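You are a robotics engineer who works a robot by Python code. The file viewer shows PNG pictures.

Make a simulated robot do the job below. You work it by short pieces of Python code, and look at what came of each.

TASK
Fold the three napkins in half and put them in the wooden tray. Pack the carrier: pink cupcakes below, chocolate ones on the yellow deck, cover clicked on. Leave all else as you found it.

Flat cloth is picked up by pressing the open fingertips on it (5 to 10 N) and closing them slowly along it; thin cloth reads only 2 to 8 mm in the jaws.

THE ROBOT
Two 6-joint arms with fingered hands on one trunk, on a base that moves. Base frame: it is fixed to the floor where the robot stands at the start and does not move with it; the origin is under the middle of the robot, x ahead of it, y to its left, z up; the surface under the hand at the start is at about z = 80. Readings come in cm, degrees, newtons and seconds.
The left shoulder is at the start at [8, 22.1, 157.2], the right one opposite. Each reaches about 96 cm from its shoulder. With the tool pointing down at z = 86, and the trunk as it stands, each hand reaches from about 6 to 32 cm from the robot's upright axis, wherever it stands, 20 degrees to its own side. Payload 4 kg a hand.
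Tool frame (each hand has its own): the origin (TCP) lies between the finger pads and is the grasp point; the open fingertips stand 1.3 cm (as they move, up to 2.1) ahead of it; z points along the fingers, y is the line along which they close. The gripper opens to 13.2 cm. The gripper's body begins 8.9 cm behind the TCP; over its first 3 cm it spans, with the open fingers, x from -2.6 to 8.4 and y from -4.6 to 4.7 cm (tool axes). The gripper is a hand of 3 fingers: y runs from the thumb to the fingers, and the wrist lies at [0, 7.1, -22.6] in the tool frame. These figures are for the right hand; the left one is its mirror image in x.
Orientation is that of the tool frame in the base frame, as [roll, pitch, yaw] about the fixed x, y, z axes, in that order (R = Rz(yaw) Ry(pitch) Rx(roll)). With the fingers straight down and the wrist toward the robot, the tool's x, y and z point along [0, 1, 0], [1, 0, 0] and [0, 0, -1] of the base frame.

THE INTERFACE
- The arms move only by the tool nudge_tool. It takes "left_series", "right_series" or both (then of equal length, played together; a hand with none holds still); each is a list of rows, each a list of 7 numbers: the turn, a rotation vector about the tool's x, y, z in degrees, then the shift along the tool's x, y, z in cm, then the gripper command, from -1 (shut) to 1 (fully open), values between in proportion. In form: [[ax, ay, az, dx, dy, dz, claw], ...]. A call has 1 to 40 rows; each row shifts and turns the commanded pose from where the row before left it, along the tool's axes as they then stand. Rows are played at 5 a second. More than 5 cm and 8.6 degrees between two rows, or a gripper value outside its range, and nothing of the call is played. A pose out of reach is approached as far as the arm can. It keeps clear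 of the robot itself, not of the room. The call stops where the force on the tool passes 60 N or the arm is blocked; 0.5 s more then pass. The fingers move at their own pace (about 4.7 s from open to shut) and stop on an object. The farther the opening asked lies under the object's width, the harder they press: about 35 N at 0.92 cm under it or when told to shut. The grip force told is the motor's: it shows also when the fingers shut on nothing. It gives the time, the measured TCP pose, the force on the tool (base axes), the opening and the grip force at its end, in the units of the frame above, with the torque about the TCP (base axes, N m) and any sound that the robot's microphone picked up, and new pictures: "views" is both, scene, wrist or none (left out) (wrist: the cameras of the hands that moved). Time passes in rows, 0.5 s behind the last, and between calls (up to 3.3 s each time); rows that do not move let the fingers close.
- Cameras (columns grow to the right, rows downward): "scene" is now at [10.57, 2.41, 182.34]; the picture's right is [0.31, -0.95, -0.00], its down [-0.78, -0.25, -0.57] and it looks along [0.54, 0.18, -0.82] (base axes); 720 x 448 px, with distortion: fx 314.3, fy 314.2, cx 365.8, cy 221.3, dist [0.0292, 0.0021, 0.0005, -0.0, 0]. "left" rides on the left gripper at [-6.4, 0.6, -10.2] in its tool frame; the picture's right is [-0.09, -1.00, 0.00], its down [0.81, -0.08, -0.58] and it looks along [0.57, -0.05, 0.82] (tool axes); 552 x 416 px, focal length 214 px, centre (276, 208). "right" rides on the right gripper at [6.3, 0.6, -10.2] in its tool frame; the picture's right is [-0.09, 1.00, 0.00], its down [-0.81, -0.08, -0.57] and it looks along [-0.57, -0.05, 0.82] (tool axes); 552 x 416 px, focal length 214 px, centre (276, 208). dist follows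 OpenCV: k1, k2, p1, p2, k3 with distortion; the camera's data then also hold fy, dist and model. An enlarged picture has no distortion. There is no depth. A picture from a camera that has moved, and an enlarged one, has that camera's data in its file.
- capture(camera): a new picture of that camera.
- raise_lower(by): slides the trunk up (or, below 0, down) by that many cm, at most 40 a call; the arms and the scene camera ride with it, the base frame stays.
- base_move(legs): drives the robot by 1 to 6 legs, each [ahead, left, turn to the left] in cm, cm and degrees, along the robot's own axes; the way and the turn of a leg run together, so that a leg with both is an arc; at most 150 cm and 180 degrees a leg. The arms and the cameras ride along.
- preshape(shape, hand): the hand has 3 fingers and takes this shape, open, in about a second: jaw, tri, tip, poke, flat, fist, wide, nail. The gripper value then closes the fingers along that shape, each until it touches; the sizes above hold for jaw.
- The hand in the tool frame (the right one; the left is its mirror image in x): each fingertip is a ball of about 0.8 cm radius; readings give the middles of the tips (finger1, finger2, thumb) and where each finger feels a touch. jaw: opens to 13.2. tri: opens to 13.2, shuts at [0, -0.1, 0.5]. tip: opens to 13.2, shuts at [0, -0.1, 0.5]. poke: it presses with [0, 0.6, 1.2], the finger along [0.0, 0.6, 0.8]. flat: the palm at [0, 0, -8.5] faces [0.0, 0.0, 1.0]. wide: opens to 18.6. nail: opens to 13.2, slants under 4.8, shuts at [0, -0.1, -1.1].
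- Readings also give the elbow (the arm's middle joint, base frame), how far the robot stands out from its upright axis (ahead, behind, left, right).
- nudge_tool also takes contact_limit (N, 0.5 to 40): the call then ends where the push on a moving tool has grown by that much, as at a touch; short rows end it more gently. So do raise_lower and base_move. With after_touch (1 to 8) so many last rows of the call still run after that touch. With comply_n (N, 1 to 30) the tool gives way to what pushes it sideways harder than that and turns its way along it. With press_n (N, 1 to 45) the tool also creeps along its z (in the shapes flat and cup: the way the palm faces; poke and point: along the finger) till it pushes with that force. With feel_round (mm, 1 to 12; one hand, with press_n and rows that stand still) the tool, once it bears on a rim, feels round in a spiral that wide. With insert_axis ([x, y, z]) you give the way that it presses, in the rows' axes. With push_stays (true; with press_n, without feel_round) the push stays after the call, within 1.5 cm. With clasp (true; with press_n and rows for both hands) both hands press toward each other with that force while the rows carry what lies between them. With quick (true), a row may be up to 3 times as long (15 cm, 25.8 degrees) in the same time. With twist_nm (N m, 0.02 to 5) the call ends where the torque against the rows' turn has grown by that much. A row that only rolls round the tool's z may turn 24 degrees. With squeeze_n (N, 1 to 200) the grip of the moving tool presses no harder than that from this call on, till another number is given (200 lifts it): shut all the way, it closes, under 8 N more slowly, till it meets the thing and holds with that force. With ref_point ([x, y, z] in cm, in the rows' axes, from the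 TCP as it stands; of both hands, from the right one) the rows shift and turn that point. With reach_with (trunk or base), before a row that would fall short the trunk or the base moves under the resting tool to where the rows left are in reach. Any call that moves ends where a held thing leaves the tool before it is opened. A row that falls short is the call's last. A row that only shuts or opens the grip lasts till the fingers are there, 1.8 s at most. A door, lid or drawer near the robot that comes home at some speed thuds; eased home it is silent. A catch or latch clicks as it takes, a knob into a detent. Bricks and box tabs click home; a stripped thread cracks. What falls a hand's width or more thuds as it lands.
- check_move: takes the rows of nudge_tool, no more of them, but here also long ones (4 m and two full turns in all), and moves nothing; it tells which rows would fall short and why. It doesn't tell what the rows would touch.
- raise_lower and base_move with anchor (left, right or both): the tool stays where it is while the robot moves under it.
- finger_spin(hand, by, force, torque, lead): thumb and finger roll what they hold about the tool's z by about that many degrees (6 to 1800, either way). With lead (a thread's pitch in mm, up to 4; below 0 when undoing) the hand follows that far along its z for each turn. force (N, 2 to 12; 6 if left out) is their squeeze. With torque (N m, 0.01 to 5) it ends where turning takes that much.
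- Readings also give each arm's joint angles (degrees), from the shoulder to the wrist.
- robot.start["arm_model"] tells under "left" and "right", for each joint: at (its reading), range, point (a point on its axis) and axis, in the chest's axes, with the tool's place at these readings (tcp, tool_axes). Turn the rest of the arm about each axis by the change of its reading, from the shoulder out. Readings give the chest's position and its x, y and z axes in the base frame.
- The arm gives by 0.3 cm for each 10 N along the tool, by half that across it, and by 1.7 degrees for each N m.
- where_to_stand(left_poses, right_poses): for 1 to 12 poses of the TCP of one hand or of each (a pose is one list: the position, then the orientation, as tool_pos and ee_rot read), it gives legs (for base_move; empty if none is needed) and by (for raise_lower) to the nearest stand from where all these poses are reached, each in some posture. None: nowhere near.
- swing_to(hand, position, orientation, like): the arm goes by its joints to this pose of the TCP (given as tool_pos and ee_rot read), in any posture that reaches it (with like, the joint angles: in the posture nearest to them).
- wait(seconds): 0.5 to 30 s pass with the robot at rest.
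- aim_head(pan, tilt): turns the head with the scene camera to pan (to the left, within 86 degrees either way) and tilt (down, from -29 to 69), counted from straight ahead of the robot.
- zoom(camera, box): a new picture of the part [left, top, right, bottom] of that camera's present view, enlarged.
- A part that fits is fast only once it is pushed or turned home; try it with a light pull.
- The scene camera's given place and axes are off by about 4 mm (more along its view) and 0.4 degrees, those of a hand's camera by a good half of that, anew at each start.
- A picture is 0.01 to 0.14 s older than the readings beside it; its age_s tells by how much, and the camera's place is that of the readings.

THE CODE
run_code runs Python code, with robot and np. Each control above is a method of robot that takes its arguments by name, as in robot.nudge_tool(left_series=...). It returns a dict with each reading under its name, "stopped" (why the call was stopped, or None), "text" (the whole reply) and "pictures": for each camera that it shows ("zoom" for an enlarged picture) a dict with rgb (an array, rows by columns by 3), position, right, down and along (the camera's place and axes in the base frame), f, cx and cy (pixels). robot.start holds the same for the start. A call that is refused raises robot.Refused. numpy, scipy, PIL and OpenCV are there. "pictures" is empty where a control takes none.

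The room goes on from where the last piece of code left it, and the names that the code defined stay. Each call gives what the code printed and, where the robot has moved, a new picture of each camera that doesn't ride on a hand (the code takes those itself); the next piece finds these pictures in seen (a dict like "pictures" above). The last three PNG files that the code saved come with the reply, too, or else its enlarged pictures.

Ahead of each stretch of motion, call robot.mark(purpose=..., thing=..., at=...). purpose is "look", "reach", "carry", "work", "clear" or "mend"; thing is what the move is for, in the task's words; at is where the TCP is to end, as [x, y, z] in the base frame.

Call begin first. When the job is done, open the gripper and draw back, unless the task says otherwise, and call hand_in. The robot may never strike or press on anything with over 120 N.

Request:
begin()

```text
The code runs in /workdir/runs/start0.
time: 0.0
left_tool_pos: [72.87, 22.17, 104.14]
left_ee_rot: [151.4, 0.1, 90.0]
left_force: [0.0, 0.0, 0.0]
left_ft_torque: [0.0, 0.0, 0.0]
left_opening: 13.2
left_gripper_force: 0.1
left_shape: jaw
left_fingertips: [[-1.23, 7.41, 0.55], [1.21, 7.37, 0.56], [0.02, -7.45, 0.36]]
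left_joint angles: [0.0, 36.7, 0.0, 56.6, 0.0, -104.5, 0.0]
left_elbow: [33.5, 22.1, 129.4]
right_tool_pos: [56.51, 5.26, 100.18]
right_ee_rot: [-179.9, 0.1, 90.0]
right_force: [0.0, 0.0, 0.0]
right_ft_torque: [0.0, 0.0, 0.0]
right_opening: 13.2
right_gripper_force: 0.0
right_shape: jaw
right_fingertips: [[1.14, 7.44, 0.52], [-1.21, 7.35, 0.52], [-0.02, -7.45, 0.34]]
right_joint angles: [-26.3, 43.3, 0.0, 36.9, 18.4, -115.8, 29.0]
right_elbow: [33.5, -9.5, 132.5]
trunk travel left (down, up): [-82.5, 1.5]
robot x, y, heading: [0.51, -0.14, 0.2]
stands out: [81.0, 29.0, 29.0, 32.0]
chest position: [0.56, 0.12, 157.2]
chest axes: [[1.0, 0.0, -0.0036], [0.0, 1.0, -0.0008], [0.0036, 0.0008, 1.0]]
head pan, tilt: [18.1, 55.0]
at 0 s; pictures: scene
```

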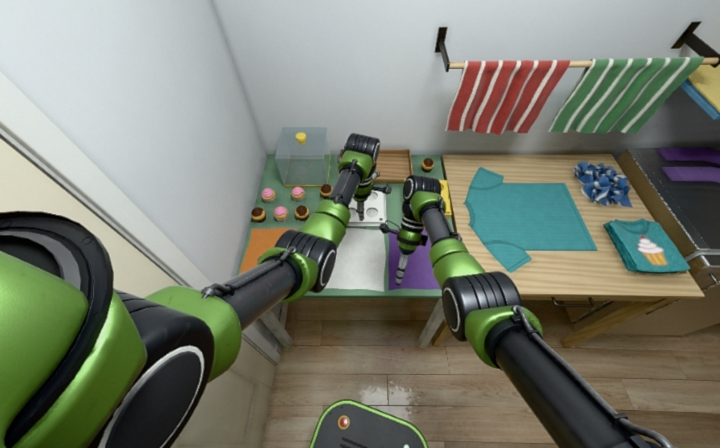

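```python
from PIL import Image
import json
print(robot.start.keys())
print(robot.start['arm_model'])
def save(p,name,scale=1):
    im=Image.fromarray(p['rgb'])
    if scale!=1: im=im.resize((int(im.width*scale),int(im.height*scale)),Image.LANCZOS)
    im.save(name)
z=robot.zoom(camera='scene',box=[230,110,470,310]); save(z['pictures']['zoom'],'z.png')
print({k:v for k,v in z['pictures']['zoom'].items() if k!='rgb'}, z['pictures']['zoom']['rgb'].shape)
l=robot.capture(camera='left'); save(l['pictures']['left'],'l.png',2)
r=robot.capture(camera='right'); save(r['pictures']['right'],'r.png',2)
print({k:v for k,v in l['pictures']['left'].items() if k!='rgb'})
print({k:v for k,v in r['pictures']['right'].items() if k!='rgb'})
print({k:v for k,v in robot.start['pictures']['scene'].items() if k!='rgb'})
```

```text
dict_keys(['stopped', 'text', 'time', 'left_tool_pos', 'left_ee_rot', 'left_force', 'left_ft_torque', 'left_opening', 'left_gripper_force', 'left_shape', 'left_fingertips', 'left_joint angles', 'left_elbow', 'right_tool_pos', 'right_ee_rot', 'right_force', 'right_ft_torque', 'right_opening', 'right_gripper_force', 'right_shape', 'right_fingertips', 'right_joint angles', 'right_elbow', 'trunk travel left (down, up)', 'robot x, y, heading', 'stands out', 'chest position', 'chest axes', 'head pan, tilt', 'pictures', 'arm_model'])
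{'left': {'at': [0.02, 36.71, 0.0, 56.61, 0.03, -104.5, -0.03], 'range': [[-107.0, 107.0], [-66.0, 124.0], [0.0, 0.0], [2.0, 147.0], [-164.0, 164.0], [-115.0, 115.0], [-172.0, 172.0]], 'point': [[7.4, 21.95, 10.42], [7.44, 21.96, 0.06], [14.2, 21.97, -8.94], [33.0, 21.99, -27.65], [44.15, 21.99, -30.76], [67.37, 22.0, -29.34], [66.03, 22.0, -36.21]], 'axis': [[-0.0036, -0.0008, 1.0], [0.0003, -1.0, -0.0008], [0.0, 0.0, 0.0], [0.0003, -1.0, -0.0008], [-0.9981, -0.0002, -0.0614], [0.0002, -1.0, -0.0003], [0.1904, -0.0003, 0.9817]], 'slides': [False, False, False, False, False, False, False], 'tcp': [72.13, 22.0, -52.49], 'tool_axes': [[0.0002, 1.0, 0.0002], [0.8744, -0.0003, 0.4851], [0.4851, 0.0001, -0.8744]]}, 'right': {'at': [-26.31, 43.33, 0.0, 36.86, 18.37, -115.85, 29.0], 'range': [[-107.0, 107.0], [-66.0, 124.0], [0.0, 0.0], [2.0, 147.0], [-164.0, 164.0], [-115.0, 115.0], [-172.0, 172.0]], 'point': [[7.4, -22.21, 10.38], [7.44, -22.21, 0.02], [14.39, -18.78, -8.13], [33.07, -9.56, -24.55], [42.18, -5.06, -30.12], [62.74, 5.1, -34.0], [58.27, 5.1, -39.38]], 'axis': [[0.0036, 0.0008, -1.0], [0.4432, -0.8964, 0.0009], [0.0, 0.0, 0.0], [0.4432, -0.8964, 0.0009], [0.8839, 0.4368, -0.1669], [0.3736, -0.8743, -0.3098], [-0.6385, -0.0001, -0.7696]], 'slides': [False, False, False, False, False, False, False], 'tcp': [55.79, 5.1, -56.6], 'tool_axes': [[-0.0006, 1.0, 0.0004], [1.0, 0.0006, 0.0056], [0.0056, 0.0004, -1.0]]}}
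{'position': array([ 10.57,   2.41, 182.34]), 'right': array([ 3.107e-01, -9.505e-01, -4.000e-04]), 'down': array([-0.7802, -0.2548, -0.5713]), 'along': array([ 0.5429,  0.1778, -0.8207]), 'f': 709.2, 'cx': 395.1, 'cy': 250.3, 'age_s': 0.019} (450, 720, 3)
{'position': array([ 68.47,  15.8 , 113.38]), 'right': array([-0.8738, -0.0932, -0.4772]), 'down': array([-0.3427,  0.8143,  0.4684]), 'along': array([ 0.3449,  0.5729, -0.7435]), 'f': 214.2, 'cx': 276.0, 'cy': 208.0, 'age_s': 0.047}
{'position': array([ 57.07,  11.59, 110.47]), 'right': array([ 0.9958, -0.0912, -0.001 ]), 'down': array([-0.0741, -0.8147,  0.5751]), 'along': array([-0.0532, -0.5726, -0.8181]), 'f': 214.2, 'cx': 276.0, 'cy': 208.0, 'age_s': 0.018}
{'position': array([ 10.57,   2.41, 182.34]), 'right': array([ 3.107e-01, -9.505e-01, -4.000e-04]), 'down': array([-0.7802, -0.2548, -0.5713]), 'along': array([ 0.5429,  0.1778, -0.8207]), 'f': 314.3, 'cx': 365.8, 'cy': 221.3, 'fy': 314.2, 'dist': array([ 0.0292,  0.0021,  0.0005, -0.    ,  0.    ]), 'model': 'radial', 'age_s': 0.019}
at 0 s; pictures: z.png, l.png, r.png
```

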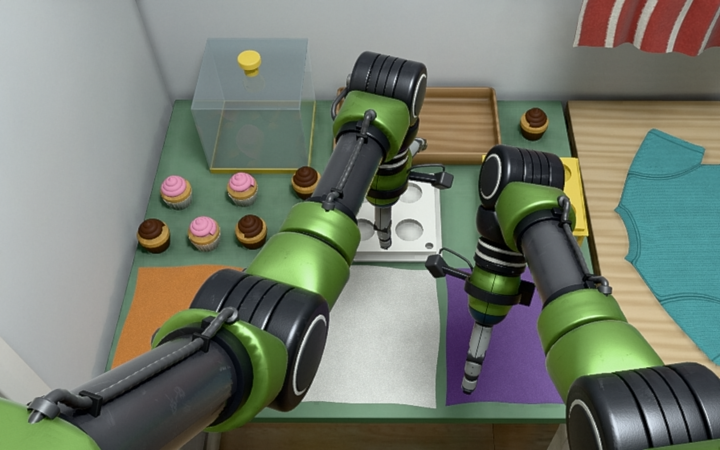

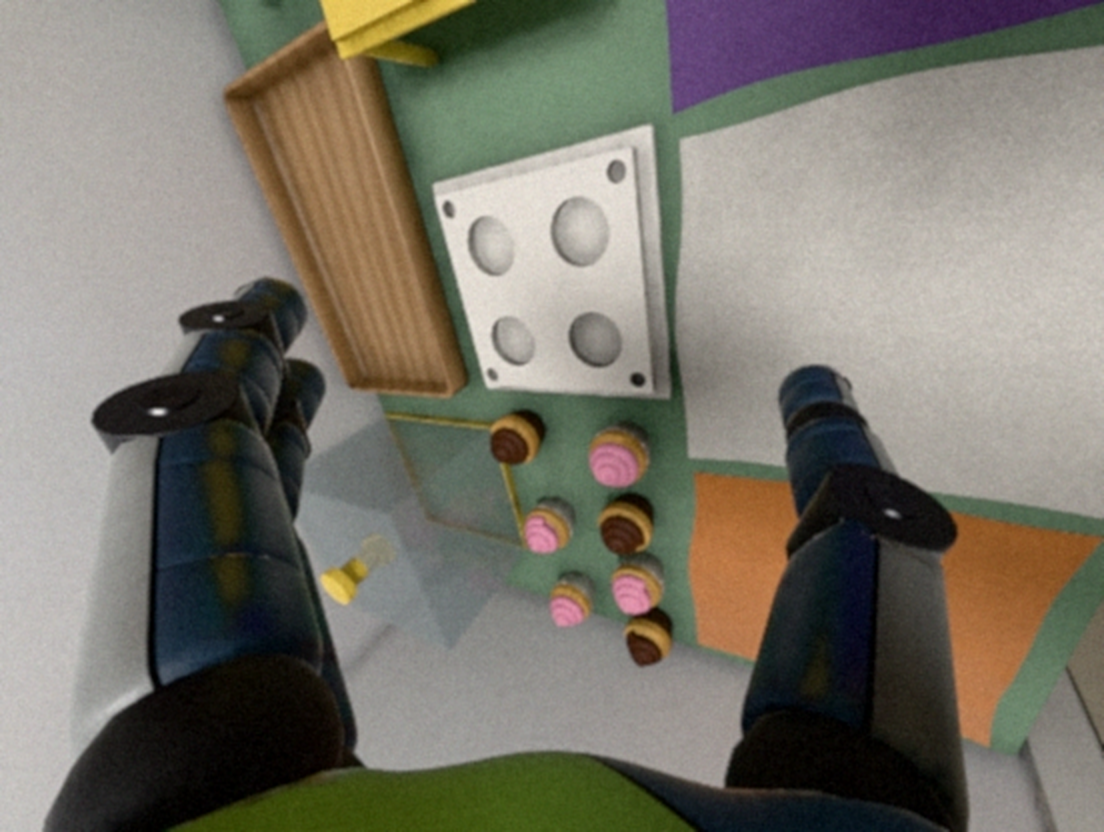

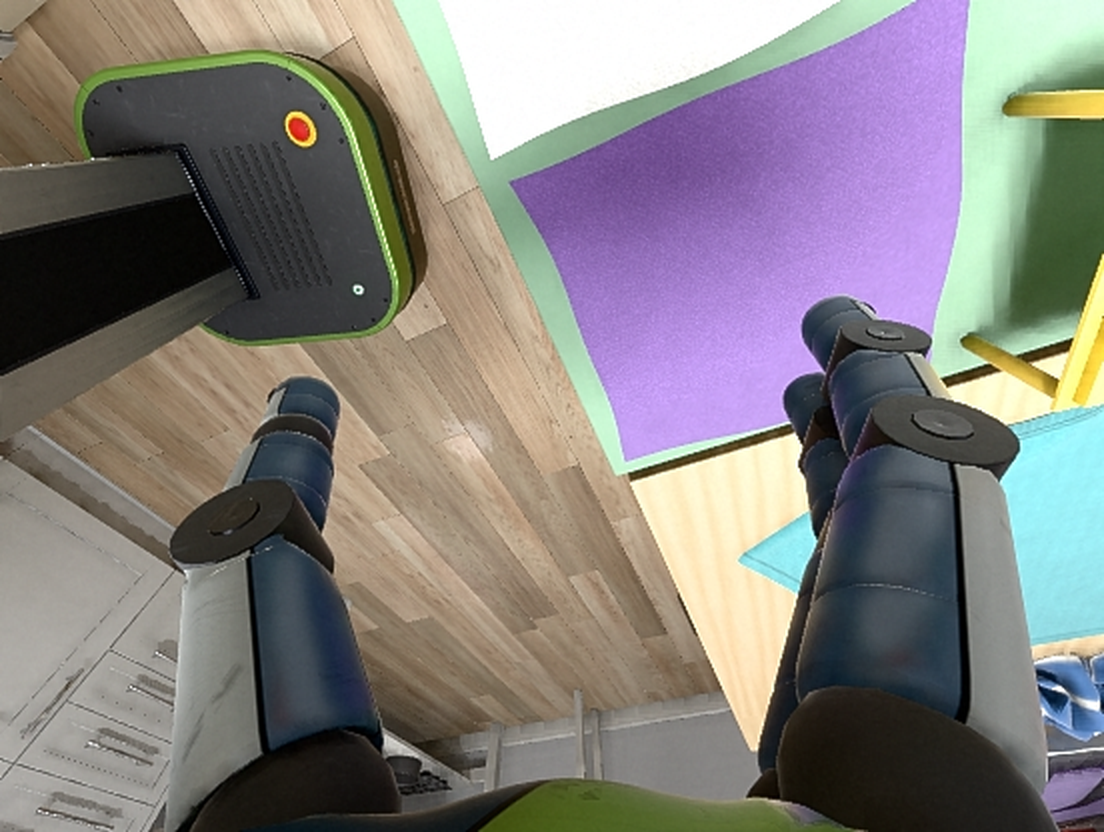

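```python
import cv2
from scipy.spatial.transform import Rotation as Rot
np.set_printoptions(precision=2,suppress=True,linewidth=150)
def ray(p,u,v):
    f=p['f']; fy=p.get('fy',f)
    if p.get('dist') is not None:
        K=np.array([[f,0,p['cx']],[0,fy,p['cy']],[0,0,1.]])
        x,y=cv2.undistortPoints(np.array([[[u,v]]],float),K,np.array(p['dist'],float))[0,0]
    else: x=(u-p['cx'])/f; y=(v-p['cy'])/fy
    d=x*np.array(p['right'])+y*np.array(p['down'])+np.array(p['along'])
    return np.array(p['position'],float),d/np.linalg.norm(d)
def hit(p,u,v,z=80.):
    o,d=ray(p,u,v); return o+d*(z-o[2])/d[2]
def proj(p,P):
    P=np.asarray(P,float); q=P-np.array(p['position'])
    X=q@np.array(p['right']);Y=q@np.array(p['down']);Z=q@np.array(p['along'])
    x=X/Z;y=Y/Z
    if p.get('dist') is not None:
        k1,k2,p1,p2,k3=p['dist']; r2=x*x+y*y; k=1+k1*r2+k2*r2*r2+k3*r2**3
        x,y=x*k+2*p1*x*y+p2*(r2+2*x*x), y*k+p1*(r2+2*y*y)+2*p2*x*y
    return np.stack([p['f']*x+p['cx'],p.get('fy',p['f'])*y+p['cy']],-1)
def tri(obs):
    A=np.zeros((3,3));b=np.zeros(3);rs=[]
    for p,u,v in obs:
        o,d=ray(p,u,v);M=np.eye(3)-np.outer(d,d);A+=M;b+=M@o;rs.append((o,M))
    X=np.linalg.solve(A,b)
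    return X,[round(float(np.linalg.norm(M@(X-o))),2) for o,M in rs]
def topview(p,z=80.,xr=(45,115),yr=(-20,70),s=10,name=None,grid=5):
    # picture up = +x, picture left = +y
    xs=np.arange(xr[1],xr[0],-1/s); ys=np.arange(yr[1],yr[0],-1/s)
    X,Y=np.meshgrid(xs,ys,indexing='ij'); P=np.stack([X,Y,np.full_like(X,z)],-1)
    uv=proj(p,P).astype(np.float32)
    behind=((P-np.array(p['position']))@np.array(p['along']))<=0
    uv[behind]=-100
    im=cv2.remap(p['rgb'],uv[...,0],uv[...,1],cv2.INTER_CUBIC)
    im=np.ascontiguousarray(im)
    if grid:
        ov=im.copy()
        for x in np.arange(np.ceil(xr[0]/grid)*grid,xr[1],grid):
            r=int(round((xr[1]-x)*s)); cv2.line(ov,(0,r),(im.shape[1],r),(255,0,0),1); cv2.putText(im,'%g'%x,(2,r-2),0,0.4,(255,0,0),1);cv2.putText(ov,'%g'%x,(2,r-2),0,0.4,(255,0,0),1)
        for y in np.arange(np.ceil(yr[0]/grid)*grid,yr[1],grid):
            c=int(round((yr[1]-y)*s)); cv2.line(ov,(c,0),(c,im.shape[0]),(255,0,0),1); cv2.putText(im,'%g'%y,(c+2,12),0,0.4,(255,0,0),1);cv2.putText(ov,'%g'%y,(c+2,12),0,0.4,(255,0,0),1)
        im=cv2.addWeighted(im,0.7,ov,0.3,0)
    if name: Image.fromarray(im).save(name)
    return im
S0=robot.start['pictures']['scene']; Z0=z['pictures']['zoom']; L0=l['pictures']['left']; R0=r['pictures']['right']
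ZA=robot.zoom(camera='scene',box=[240,120,360,230])['pictures']['zoom']; save(ZA,'za.png',1.5)
ZB=robot.zoom(camera='scene',box=[345,135,465,240])['pictures']['zoom']; save(ZB,'zb.png',1.5)
topview(L0,name='tl.png',s=12)
print(ZA['rgb'].shape,ZB['rgb'].shape)
```

```text
(450, 720, 3) (450, 720, 3)
at 0 s; pictures: za.png, zb.png, tl.png
```

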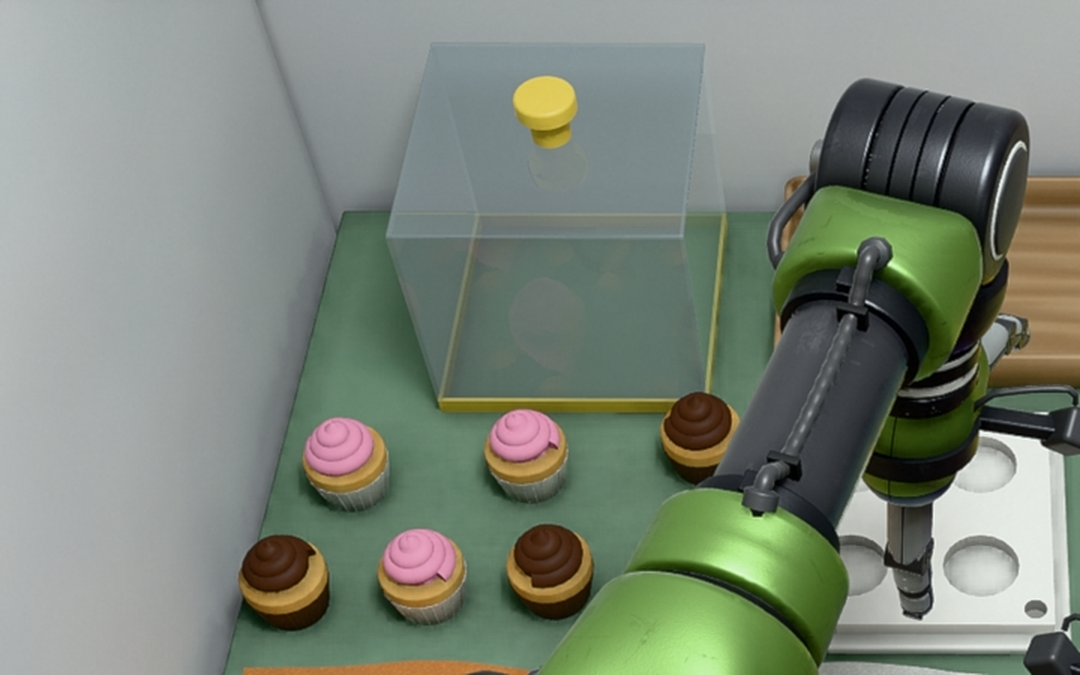

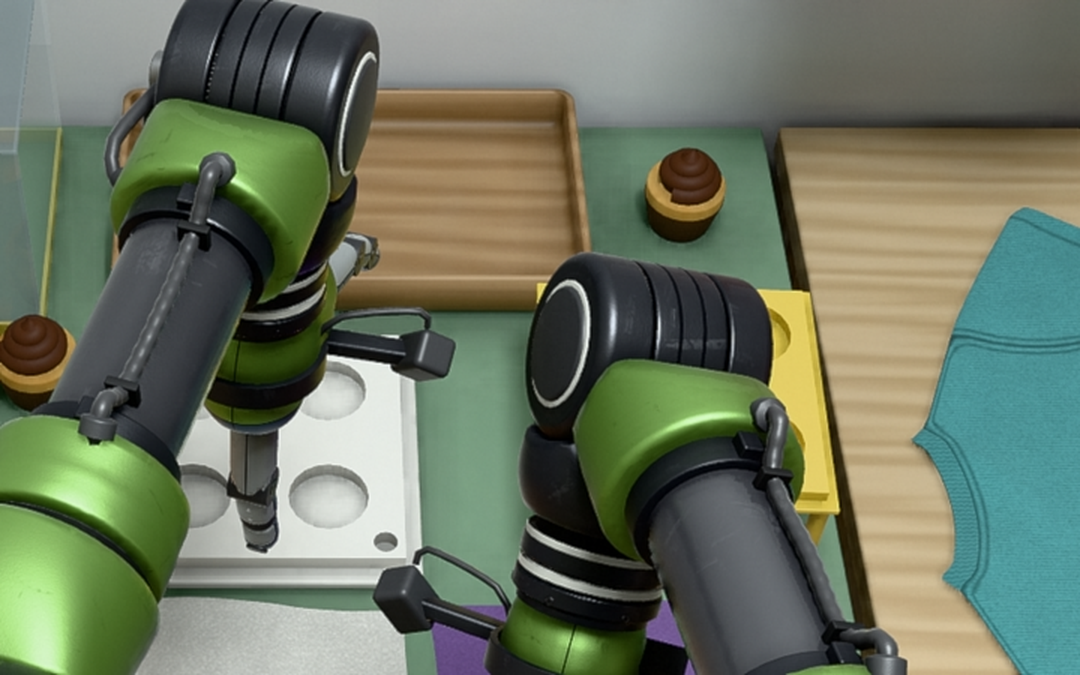

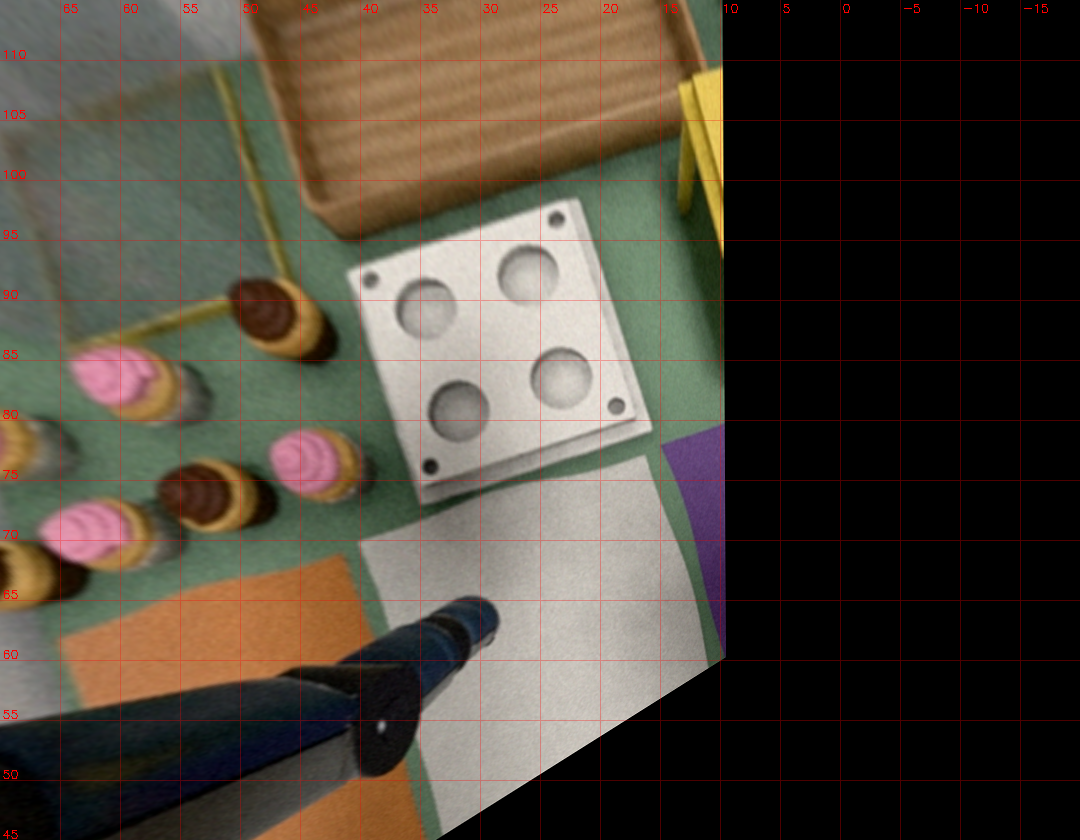

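```python
# correspondences scene zoom (Z0) <-> left cam (L0 at 2x) / right cam
print('white napkin far right corner',tri([(Z0,437,266),(L0,680/2,138/2)]))
print('purple far left',tri([(Z0,446,268),(L0,673/2,113/2)]))
print('purple near left',tri([(Z0,446,404),(R0,510/2,182/2)]))
print('white near right',tri([(Z0,436,407),(R0,492/2,160/2)]))
print('orange far left',tri([(Z0,138,267),(L0,698/2,645/2)]))
print('hole near right',tri([(ZB,385/1.5,541/1.5),(L0,617/2,171/2)]))
print('well near right',tri([(ZB,328/1.5,496/1.5),(L0,580/2,231/2)]))
print('knob top',tri([(ZA,545/1.5,96/1.5),(L0,337/2,587/2)]))
print('tray far right top',tri([(ZB,570/1.5,93/1.5),(L0,226/2,94/2)]))
print('deck far left top',tri([(ZB,538/1.5,284/1.5),(L0,343/2,57/2)]))
for nm,a,b in [('pink A',(343,425),(568,617)),('pink B',(524,415),(538,542)),('choc',(700,400),(507,446)),('choc2',(545,533),(621,540)),('pink C',(420,538),(633,605))]:
    print(nm,tri([(ZA,a[0]/1.5,a[1]/1.5),(L0,b[0]/2,b[1]/2)]))
# table front edge
a=hit(Z0,222,420);b=hit(Z0,560,418);print(a,b,np.degrees(np.arctan2(*(a-b)[[1,0]]))-90)
a=hit(Z0,175,100);b=hit(Z0,564,101);print(a,b,np.degrees(np.arctan2(*(a-b)[[1,0]]))-90)
```

```text
white napkin far right corner (array([76.75, 16.38, 81.02]), [0.14, 0.14])
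purple far left (array([78.06, 15.07, 79.15]), [0.11, 0.11])
purple near left (array([53.98,  8.32, 78.87]), [0.05, 0.05])
white near right (array([53.02,  9.65, 78.87]), [0.05, 0.05])
orange far left (array([61.41, 66.13, 79.52]), [0.07, 0.07])
hole near right (array([80.75, 18.86, 80.61]), [0.26, 0.26])
well near right (array([83.59, 23.48, 79.55]), [0.22, 0.22])
knob top (array([97.03, 57.7 , 99.26]), [0.12, 0.12])
tray far right top (array([119.5 ,  17.13,  83.91]), [0.05, 0.05])
deck far left top (array([95.32, 14.14, 90.41]), [0.06, 0.06])
pink A (array([76.69, 65.33, 85.6 ]), [0.51, 0.51])
pink B (array([81.63, 54.73, 85.4 ]), [0.23, 0.23])
choc (array([87.4 , 44.76, 83.86]), [0.43, 0.43])
choc2 (array([73.15, 49.24, 85.  ]), [0.46, 0.46])
pink C (array([69.91, 56.18, 85.96]), [0.29, 0.29])
[40.54 39.7  80.  ] [56.68 -8.67 80.  ] 18.446955882764115
[100.08  79.48  80.  ] [124.69   3.15  80.  ] 17.866807340913468
at 0 s; pictures: none, as the robot has not moved
```

```python
TH=np.radians(18.1)
RT=np.array([[np.cos(TH),-np.sin(TH),0],[np.sin(TH),np.cos(TH),0],[0,0,1]])
def B(u,v,z): return RT@np.array([u,v,z],float)
def T(P): return np.asarray(P,float)@RT
ZT=79.3
def tv(p,z=None,ur=(45,125),vr=(-35,60),s=10,name=None,grid=5):
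    z=ZT if z is None else z
    us=np.arange(ur[1],ur[0],-1/s); vs=np.arange(vr[1],vr[0],-1/s)
    U,V=np.meshgrid(us,vs,indexing='ij'); P=np.stack([U,V,np.full_like(U,z)],-1)@RT.T
    uv=proj(p,P).astype(np.float32)
    uv[((P-np.array(p['position']))@np.array(p['along']))<=0]=-100
    im=np.ascontiguousarray(cv2.remap(p['rgb'],uv[...,0],uv[...,1],cv2.INTER_CUBIC))
    if grid:
        ov=im.copy()
        for x in np.arange(np.ceil(ur[0]/grid)*grid,ur[1],grid):
            r=int(round((ur[1]-x)*s)); cv2.line(ov,(0,r),(im.shape[1],r),(255,0,0),1)
            for q in (im,ov): cv2.putText(q,'%g'%x,(2,r-2),0,0.45,(255,0,0),1)
        for y in np.arange(np.ceil(vr[0]/grid)*grid,vr[1],grid):
            c=int(round((vr[1]-y)*s)); cv2.line(ov,(c,0),(c,im.shape[0]),(255,0,0),1)
            for q in (im,ov): cv2.putText(q,'%g'%y,(c+2,12),0,0.45,(255,0,0),1)
        im=cv2.addWeighted(im,0.7,ov,0.3,0)
    if name: Image.fromarray(im).save(name)
    return im
tv(Z0,name='a.png',s=11);tv(L0,name='b.png',s=11);tv(R0,name='c.png',s=11)
for k in ['left_tool_pos','right_tool_pos']: print(k,T(robot.start[k]))
```

```text
left_tool_pos [ 76.15  -1.57 104.14]
right_tool_pos [ 55.35 -12.56 100.18]
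at 0 s; pictures: a.png, b.png, c.png
```

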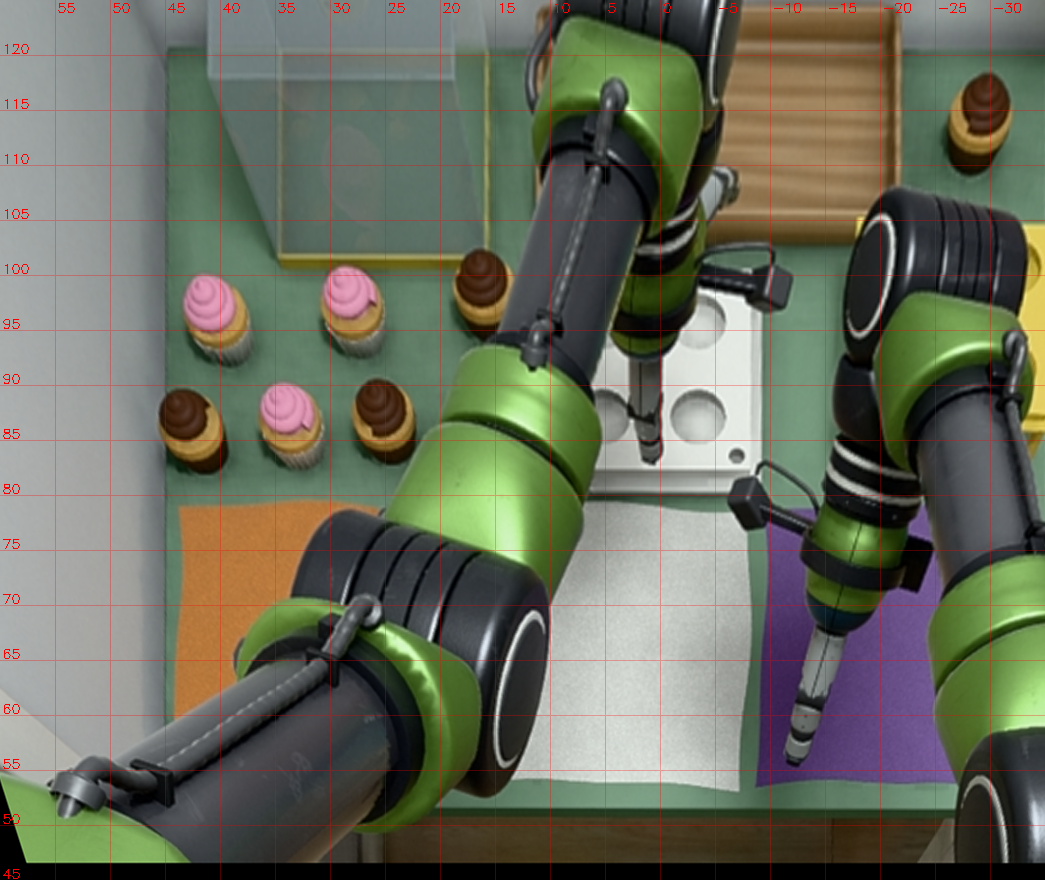

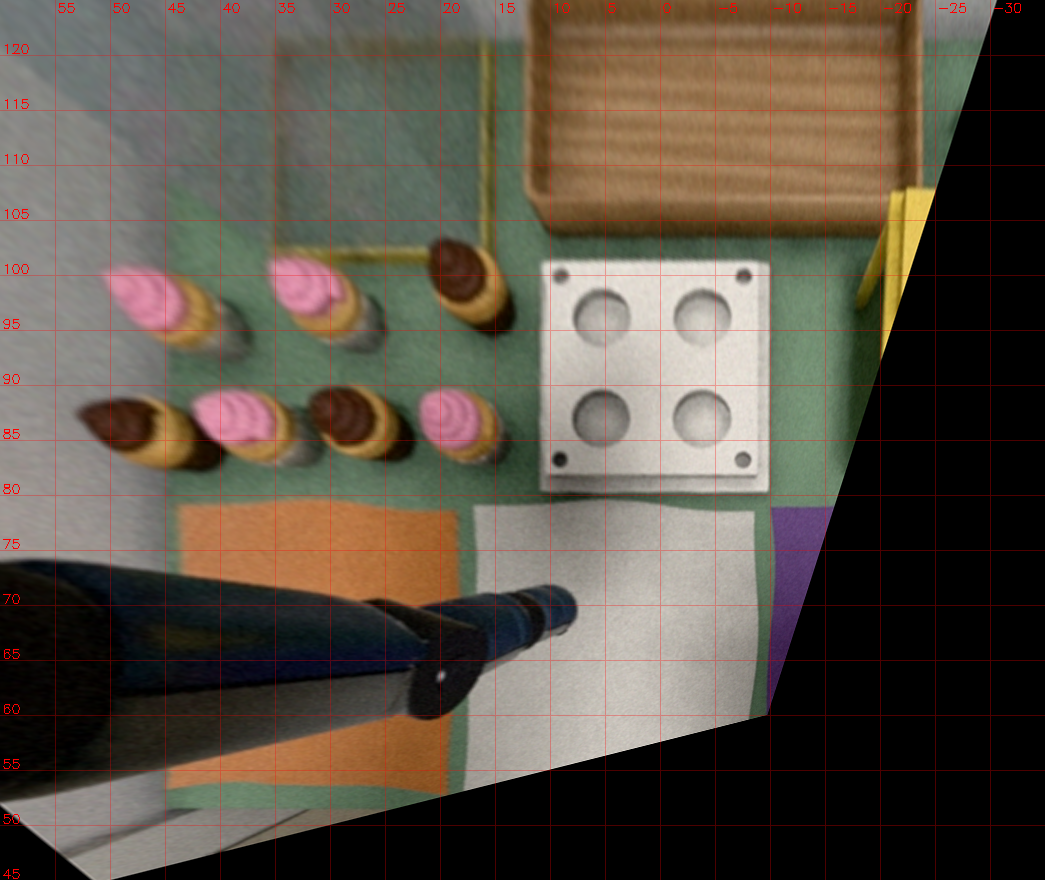

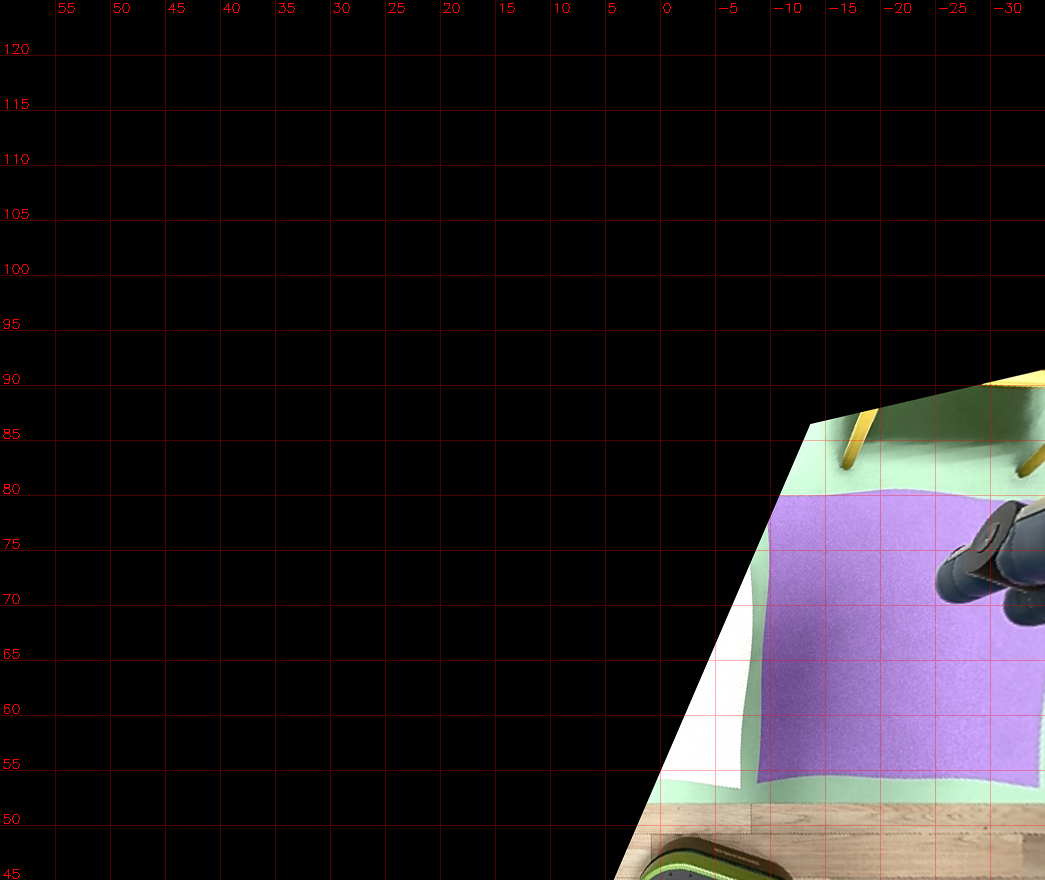

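```python
ZC=robot.zoom(camera='scene',box=[220,270,500,445])['pictures']['zoom']; save(ZC,'a.png',1.5)
ZD=robot.zoom(camera='right',box=[0,0,320,200])['pictures']['zoom']; save(ZD,'b.png',1.5)
tv(S0,z=0,ur=(-10,130),vr=(-70,70),s=7,name='c.png',grid=10)
```

```text
at 0 s; pictures: a.png, b.png, c.png
```

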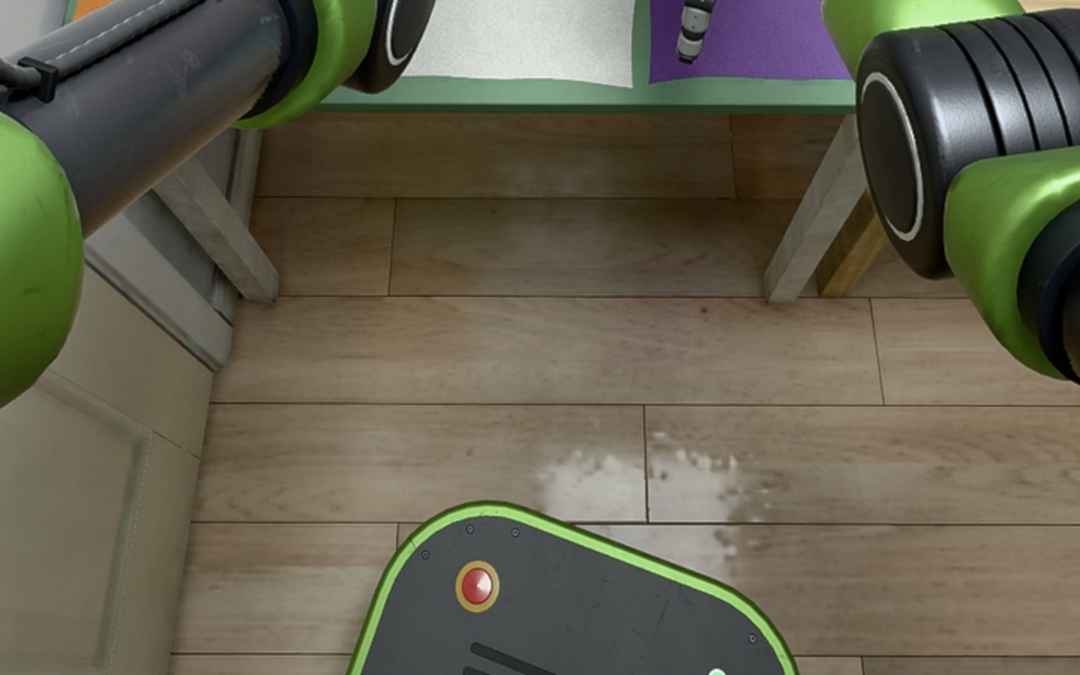

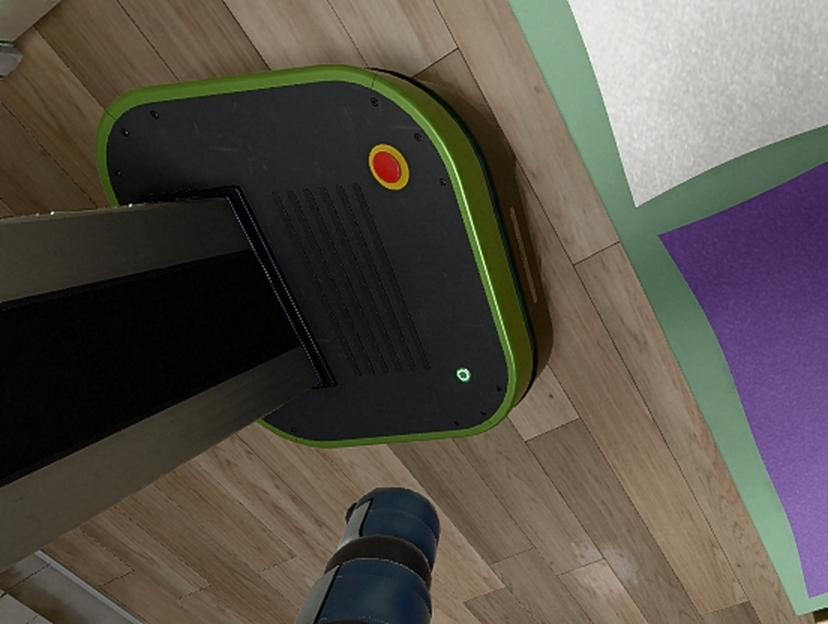

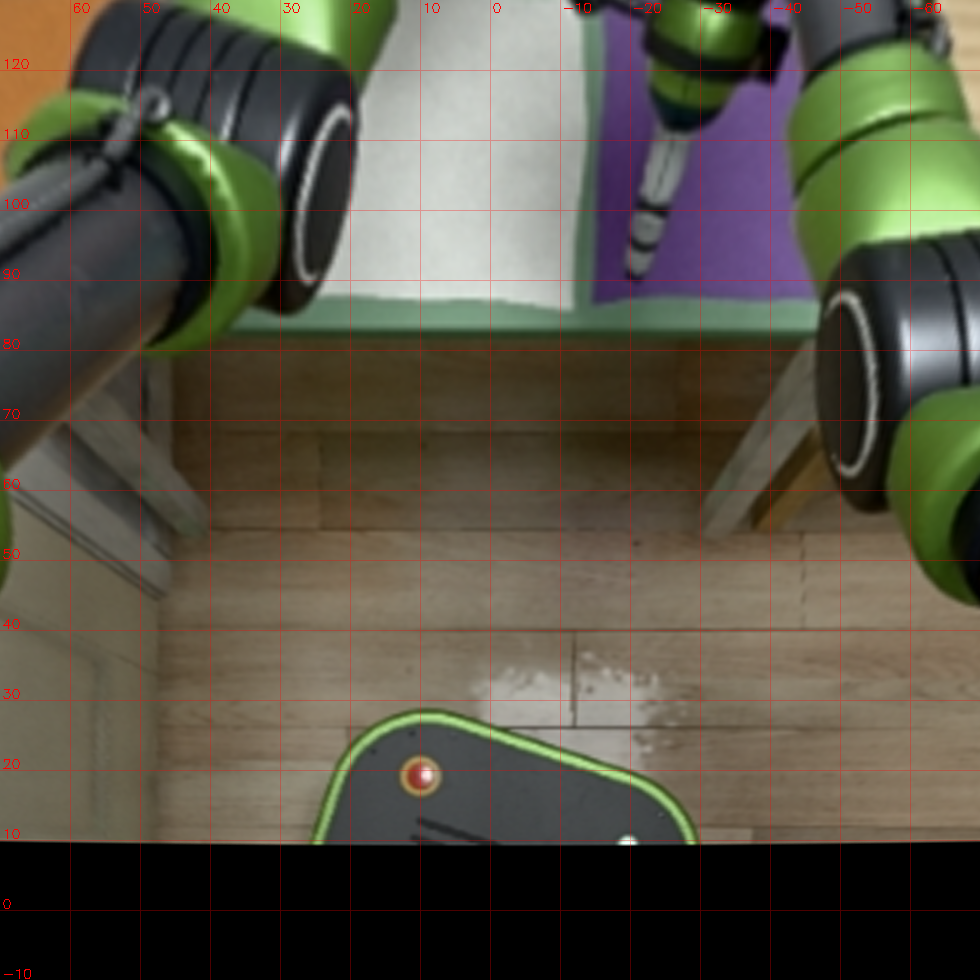

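```python
from scipy.optimize import least_squares
AM=robot.start['arm_model']
JI=[0,1,3,4,5,6]
def orth(M):
    U,_,Vt=np.linalg.svd(M); return U@Vt
ARM={}
for h in ('left','right'):
    m=AM[h]; ax=np.array(m['axis'],float); ax[JI]/=np.linalg.norm(ax[JI],axis=1)[:,None]
    ARM[h]=dict(at=np.array(m['at']),pt=np.array(m['point']),ax=ax,tcp=np.array(m['tcp']),R=orth(np.array(m['tool_axes']).T),rng=np.array(m['range']))
def rodr(a,t):
    K=np.array([[0,-a[2],a[1]],[a[2],0,-a[0]],[-a[1],a[0],0]]); return np.eye(3)+np.sin(t)*K+(1-np.cos(t))*K@K
def fk(h,q6):
    m=ARM[h]; R=np.eye(3); t=np.zeros(3); pts=[];axs=[]
    for j,q in zip(JI,q6):
        pts.append(R@m['pt'][j]+t); axs.append(R@m['ax'][j])
        Rj=rodr(m['ax'][j],np.radians(q-m['at'][j])); t=t+R@(m['pt'][j]-Rj@m['pt'][j]); R=R@Rj
    return R@m['tcp']+t,R@m['R'],np.array(pts),np.array(axs)
def ik_c(h,p,R,q0,it=60):
    q=np.array(q0,float)
    for i in range(it):
        pp,RR,pts,axs=fk(h,q)
        e=np.r_[p-pp,20*Rot.from_matrix(R@RR.T).as_rotvec()]
        if np.linalg.norm(e)<0.01: break
        J=np.vstack([np.cross(axs,pp-pts).T,20*axs.T])
        dq=np.degrees(J.T@np.linalg.solve(J@J.T+0.5*np.eye(6),e))
        mx=np.abs(dq).max()
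        if mx>20: dq*=20/mx
        q+=dq; q[2]=max(q[2],8)
    return q,np.linalg.norm(e)
def Rz(d): return Rot.from_euler('z',d,degrees=True).as_matrix()
R_DOWN=np.array([[0,1,0],[1,0,0],[0,0,-1.]])
def ori(yaw=0,fwd=0,side=0):
    # table axes; yaw of thumb->fingers line from +u, fwd: fingers lean to +u, side: fingers lean to +v
    return Rot.from_euler('x',side,degrees=True).as_matrix()@Rot.from_euler('y',-fwd,degrees=True).as_matrix()@Rz(yaw)@R_DOWN
def margin(h,q):
    r=ARM[h]['rng'][JI]; return np.minimum(q-r[:,0],r[:,1]-q)
def ik(h,stand,p,R,q0=None):
    # stand=(u,v,heading rel. table,chest z); p,R in table axes
    Rc=Rz(stand[2]); c=np.array([stand[0],stand[1],stand[3]])
    pc=Rc.T@(np.array(p,float)-c); Rr=Rc.T@R
    if q0 is None: q0=[0,30,70,0,-80,0]
    q,e=ik_c(h,pc,Rr,q0)
    pts=fk(h,q)[2]@Rc.T+c
    return q,e,pts
def wrapq(q):
    q=q.copy(); q[[3,5]]=(q[[3,5]]+180)%360-180; return q
for h in ('left','right'):
    q=np.array(robot.start[h+'_joint angles'])[JI]; print(fk(h,q)[0])
print('button',tri([(ZC,477/1.5,586/1.5),(ZD,388/1.5,166/1.5)]))
zb=tri([(ZC,477/1.5,586/1.5),(ZD,388/1.5,166/1.5)])[0][2]-2
for px in [(236,187),(335,386),(490,280),(250,70),(400,442),(100,140)]: print(px,hit(ZD,px[0]/1.5,px[1]/1.5,zb))
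o,d=ray(ZD,8/1.5,60/1.5); o=T(o);d=T(d); print('metal thing at wall',o+d*(45-o[1])/d[1])
def show(h,stand,p,R,q0=None,nm=''):
    q,e,pts=ik(h,stand,p,R,q0); q=wrapq(q)
    print(nm,h,np.array(p),'q',q.round(0),'err %.1f'%e,'margin %.0f'%margin(h,q).min(),'elbow',pts[2].round(0),'wrist',pts[4].round(0))
    return q
for st in [(35,5,0,150),(40,5,0,140),(40,5,0,130)]:
    print(st)
    for h,s in (('left',1),('right',-1)):
        show(h,st,(66.3,4.5+9*s,80.5),ori(0))
        show(h,st,(66.3,4.5+9*s,80.5),ori(180))
        show(h,st,(118,-4+9*s,95),ori(0,35))
        show(h,st,(118,-4+9*s,95),ori(180,15))
        show(h,st,(106,-4+9*s,83),ori(0,20))
        show(h,st,(106,-4+9*s,83),ori(180,0))
```

```text
[ 72.12  21.99 -52.51]
[ 55.8    5.11 -56.61]
button (array([14.45, 13.62, 23.44]), [0.02, 0.02])
(236, 187) [-8.14 13.28 21.44]
(335, 386) [ -8.12 -14.55  21.44]
(490, 280) [22.51 -1.21 21.44]
(250, 70) [ 0.73 24.72 21.44]
(400, 442) [ -1.63 -25.23  21.44]
(100, 140) [-22.79  19.84  21.44]
metal thing at wall [-34.71  45.     1.89]
(35, 5, 0, 150)
 left [66.3 13.5 80.5] q [ -24.   -5.   86.   17. -117.   26.] err 0.0 margin -2 elbow [ 43.  27. 112.] wrist [ 73.  14. 103.]
 left [66.3 13.5 80.5] q [ -39.  -23.  101.  -32.  -49. -126.] err 0.0 margin 43 elbow [ 34.  34. 114.] wrist [ 59.  13. 103.]
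 left [118   5  95] q [-18.  51.  30.   2. -83.  17.] err 6.1 margin 28 elbow [ 72.  17. 129.] wrist [104.   7. 120.]
 left [118   5  95] q [ -19.   57.   16.  -42.  -17. -129.] err 12.0 margin 14 elbow [ 74.  16. 133.] wrist [104.   6. 119.]
 left [106   5  83] q [-19.  42.  30.   6. -88.  18.] err 6.4 margin 27 elbow [ 69.  18. 125.] wrist [ 98.   7. 110.]
 left [106   5  83] q [ -21.   39.   30.  -19.  -31. -147.] err 3.3 margin 25 elbow [ 67.  17. 123.] wrist [ 96.   6. 107.]
 right [66.3 -4.5 80.5] q [ -22.   -6.   86.   16. -118.   25.] err 0.0 margin -3 elbow [ 43. -17. 112.] wrist [ 73.  -4. 103.]
 right [66.3 -4.5 80.5] q [ -37.  -24.  101.  -31.  -48. -128.] err 0.0 margin 42 elbow [ 33. -24. 114.] wrist [ 59.  -5. 103.]
 right [118 -13  95] q [ -3.  50.  30.   0. -83.   3.] err 3.4 margin 28 elbow [ 74. -15. 129.] wrist [106. -13. 119.]
 right [118 -13  95] q [  -4.   55.   12.  -14.  -13. -164.] err 0.0 margin 8 elbow [ 75. -15. 132.] wrist [105. -13. 115.]
 right [106 -13  83] q [ -4.  40.  30.   1. -88.   4.] err 3.7 margin 27 elbow [ 70. -15. 124.] wrist [101. -13. 109.]
 right [106 -13  83] q [  -4.   43.   18.   -7.  -22. -170.] err 0.0 margin 2 elbow [ 71. -15. 125.] wrist [ 99. -13. 106.]
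(40, 5, 0, 140)
 left [66.3 13.5 80.5] q [ -28.  -14.  111.   23. -131.   38.] err 0.0 margin -16 elbow [ 43.  29. 103.] wrist [ 73.  13. 103.]
 left [66.3 13.5 80.5] q [ -49.  -32.  123.  -32.  -66. -124.] err 0.0 margin 24 elbow [ 37.  39. 106.] wrist [ 59.  13. 103.]
 left [118   5  95] q [-19.  55.  34.   2. -94.  19.] err 0.0 margin 21 elbow [ 79.  16. 122.] wrist [111.   5. 118.]
 left [118   5  95] q [ -21.   41.   56.  -23.  -47. -151.] err 0.0 margin 21 elbow [ 73.  17. 114.] wrist [105.   5. 115.]
 left [106   5  83] q [ -21.   42.   40.    7. -101.   21.] err 0.0 margin 14 elbow [ 74.  17. 115.] wrist [105.   5. 107.]
 left [106   5  83] q [ -23.   29.   61.  -18.  -54. -151.] err 0.0 margin 21 elbow [ 67.  18. 109.] wrist [ 99.   5. 106.]
 right [66.3 -4.5 80.5] q [ -26.  -14.  111.   22. -132.   36.] err 0.0 margin -17 elbow [ 42. -20. 103.] wrist [ 73.  -4. 103.]
 right [66.3 -4.5 80.5] q [ -47.  -33.  123.  -31.  -65. -126.] err 0.0 margin 24 elbow [ 36. -30. 106.] wrist [ 59.  -5. 103.]
 right [118 -13  95] q [  -4.   45.   54.    0. -104.    4.] err 0.0 margin 11 elbow [ 77. -15. 116.] wrist [111. -13. 118.]
 right [118 -13  95] q [  -4.   33.   70.   -5.  -48. -175.] err 0.0 margin -3 elbow [ 71. -15. 111.] wrist [105. -13. 115.]
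 right [106 -13  83] q [  -4.   32.   57.    1. -110.    4.] err 0.0 margin 5 elbow [ 71. -15. 111.] wrist [105. -13. 107.]
 right [106 -13  83] q [  -5.   21.   73.   -4.  -55. -174.] err 0.0 margin -2 elbow [ 65. -16. 107.] wrist [ 99. -13. 106.]
(40, 5, 0, 130)
 left [66.3 13.5 80.5] q [ -28.  -11.  125.   33. -146.   50.] err 0.0 margin -31 elbow [44. 29. 93.] wrist [ 73.  13. 103.]
 left [66.3 13.5 80.5] q [ -49.  -31.  139.  -29.  -81. -133.] err 0.0 margin 8 elbow [37. 39. 96.] wrist [ 59.  13. 103.]
 left [118   5  95] q [ -19.   56.   50.    2. -110.   20.] err 0.0 margin 5 elbow [ 79.  16. 112.] wrist [111.   5. 118.]
 left [118   5  95] q [ -21.   44.   68.  -19.  -60. -158.] err 0.0 margin 14 elbow [ 74.  17. 106.] wrist [105.   5. 115.]
 left [106   5  83] q [ -21.   40.   60.    8. -119.   24.] err 0.0 margin -4 elbow [ 73.  17. 104.] wrist [105.   5. 107.]
 left [106   5  83] q [ -23.   30.   76.  -16.  -70. -156.] err 0.0 margin 16 elbow [ 68.  18. 100.] wrist [ 99.   5. 106.]
 right [66.3 -4.5 80.5] q [ -26.  -12.  126.   32. -147.   48.] err 0.0 margin -32 elbow [ 44. -19.  93.] wrist [ 73.  -4. 103.]
 right [66.3 -4.5 80.5] q [ -47.  -32.  140.  -29.  -80. -135.] err 0.0 margin 7 elbow [ 36. -29.  96.] wrist [ 59.  -5. 103.]
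 right [118 -13  95] q [  -4.   48.   64.    0. -118.    4.] err 0.0 margin -3 elbow [ 78. -15. 108.] wrist [111. -13. 118.]
 right [118 -13  95] q [  -4.   37.   80.   -4.  -62. -176.] err 0.0 margin -4 elbow [ 73. -15. 103.] wrist [105. -13. 115.]
 right [106 -13  83] q [  -4.   33.   73.    2. -126.    5.] err 0.0 margin -11 elbow [ 71. -15. 101.] wrist [105. -13. 107.]
 right [106 -13  83] q [  -5.   23.   87.   -3.  -71. -175.] err 0.0 margin -3 elbow [ 66. -16.  97.] wrist [ 99. -13. 106.]
at 0 s; pictures: none, as the robot has not moved
```

```python
def ik2(h,st,p,R,q0=None):
    q,e,pts=ik(h,st,p,R,q0)
    if e>0.3 and q[2]<12: pass
    q=wrapq(q); return q,e,pts
for yaw in (0,180):
  print('yaw',yaw)
  for u in (30,35,40,45,50):
    for zc in (157,150,143,136):
        st=(u,4,0,zc); out=[]
        for nm,ps in [('white',[(66.3,14,80.5,0),(66.3,-5,80.5,0)]),('purple',[(66.3,-12.5,80.5,0),(66.3,-31.5,80.5,0)]),('orange',[(66.3,38,80.5,0),(66.3,20,80.5,0)]),
                      ('far',[(118,4.5,95,30 if yaw==0 else 15),(118,-14.5,95,30 if yaw==0 else 15)]),('rel',[(106.5,4.5,83.5,20 if yaw==0 else 5),(106.5,-14.5,83.5,20 if yaw==0 else 5)])]:
            s=nm
            for h,p in zip(('left','right'),ps):
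                q,e,_=ik2(h,st,p[:3],ori(yaw,p[3]),[0,30,70,0,-80,0] if yaw==0 else [0,10,70,-10,-50,-150])
                s+=' %4s'%('X' if e>0.3 else '%.0f'%margin(h,q).min())
            out.append(s)
        print(st,' | '.join(out))
```

```text
yaw 0
(30, 4, 0, 157) white   10   11 | purple    X   11 | orange   10    X | far    X    X | rel    X    X
(30, 4, 0, 150) white   -3   -3 | purple   19   -2 | orange   -3   18 | far    X    X | rel    X    X
(30, 4, 0, 143) white  -15  -14 | purple    4  -14 | orange  -15    4 | far    X    X | rel    X    X
(30, 4, 0, 136) white  -26  -25 | purple   -6  -25 | orange  -26   -7 | far    X    X | rel    X    X
(35, 4, 0, 157) white   10   10 | purple    X   10 | orange   10    X | far    X    X | rel    X    X
(35, 4, 0, 150) white   -3   -2 | purple   16   -2 | orange   -3   16 | far    X    X | rel    X    X
(35, 4, 0, 143) white  -14  -14 | purple    4  -14 | orange  -14    4 | far    X    X | rel    X    X
(35, 4, 0, 136) white  -25  -25 | purple   -6  -24 | orange  -25   -6 | far    X    X | rel    X    7
(40, 4, 0, 157) white   10   11 | purple   28   11 | orange   10   30 | far    X    X | rel    X    X
(40, 4, 0, 150) white   -1   -1 | purple   16   -1 | orange   -1   16 | far    X    X | rel    X   10
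(40, 4, 0, 143) white  -12  -12 | purple    5  -12 | orange  -12    5 | far    X   15 | rel   22   11
(40, 4, 0, 136) white  -23  -23 | purple   -5  -22 | orange  -23   -5 | far   14    3 | rel    5   -2
(45, 4, 0, 157) white   13   13 | purple   31   13 | orange   13   30 | far    X   17 | rel    X    X
(45, 4, 0, 150) white    2    2 | purple   17    2 | orange    2   17 | far   23   17 | rel   25   18
(45, 4, 0, 143) white   -9   -8 | purple    7   -8 | orange   -9    7 | far   12    5 | rel   11    4
(45, 4, 0, 136) white  -20  -19 | purple   -2  -19 | orange  -20   -3 | far    1   -5 | rel   -2   -7
(50, 4, 0, 157) white   16   17 | purple   32   17 | orange   16   31 | far   30   23 | rel    X   28
(50, 4, 0, 150) white    6    7 | purple   20    7 | orange    6   20 | far   16   10 | rel   19   13
(50, 4, 0, 143) white   -4   -3 | purple   10   -3 | orange   -4   10 | far    4   -1 | rel    5    0
(50, 4, 0, 136) white  -14  -13 | purple    1  -13 | orange  -14    1 | far   -6  -11 | rel   -6  -11
yaw 180
(30, 4, 0, 157) white   42   45 | purple   39   46 | orange   42   40 | far    X    X | rel    X    X
(30, 4, 0, 150) white   34   36 | purple   46   37 | orange   34   47 | far    X    X | rel    X    X
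(30, 4, 0, 143) white   28   30 | purple   43   30 | orange   28   43 | far    X    X | rel    X   -1
(30, 4, 0, 136) white   23   25 | purple   34   25 | orange   23   34 | far    X   -2 | rel   23   -3
(35, 4, 0, 157) white   46   47 | purple   40   47 | orange   46   41 | far    X    X | rel    X    X
(35, 4, 0, 150) white   42   43 | purple   40   43 | orange   42   41 | far    X    5 | rel    X    1
(35, 4, 0, 143) white   32   33 | purple   39   33 | orange   32   39 | far   10   -2 | rel   28   -2
(35, 4, 0, 136) white   20   21 | purple   30   21 | orange   20   30 | far   20   -4 | rel   20   -3
(40, 4, 0, 157) white   41   42 | purple   34   42 | orange   41   34 | far    X    8 | rel    X   14
(40, 4, 0, 150) white   36   37 | purple   34   38 | orange   36   34 | far   30   -1 | rel   35   -0
(40, 4, 0, 143) white   29   29 | purple   34   29 | orange   29   34 | far   23   -3 | rel   25   -2
(40, 4, 0, 136) white   16   17 | purple   25   17 | orange   17   25 | far   17   -4 | rel   20   -3
(45, 4, 0, 157) white   37   38 | purple   27   39 | orange   37   27 | far   31    2 | rel   20    4
(45, 4, 0, 150) white   32   33 | purple   27   34 | orange   32   27 | far   29   -1 | rel   34   -0
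(45, 4, 0, 143) white   27   27 | purple   27   27 | orange   27   27 | far   21   -3 | rel   26   -2
(45, 4, 0, 136) white   14   15 | purple   21   15 | orange   14   21 | far   16   -4 | rel   21   -3
(50, 4, 0, 157) white   25   24 | purple   19   24 | orange   25   19 | far   40    1 | rel   45    4
(50, 4, 0, 150) white   25   24 | purple   19   24 | orange   25   19 | far   28   -1 | rel   35    0
(50, 4, 0, 143) white   25   24 | purple   19   24 | orange   25   19 | far   21   -3 | rel   27   -1
(50, 4, 0, 136) white   13   14 | purple   16   14 | orange   13   16 | far   16   -4 | rel   22   -2
at 0 s; pictures: none, as the robot has not moved
```

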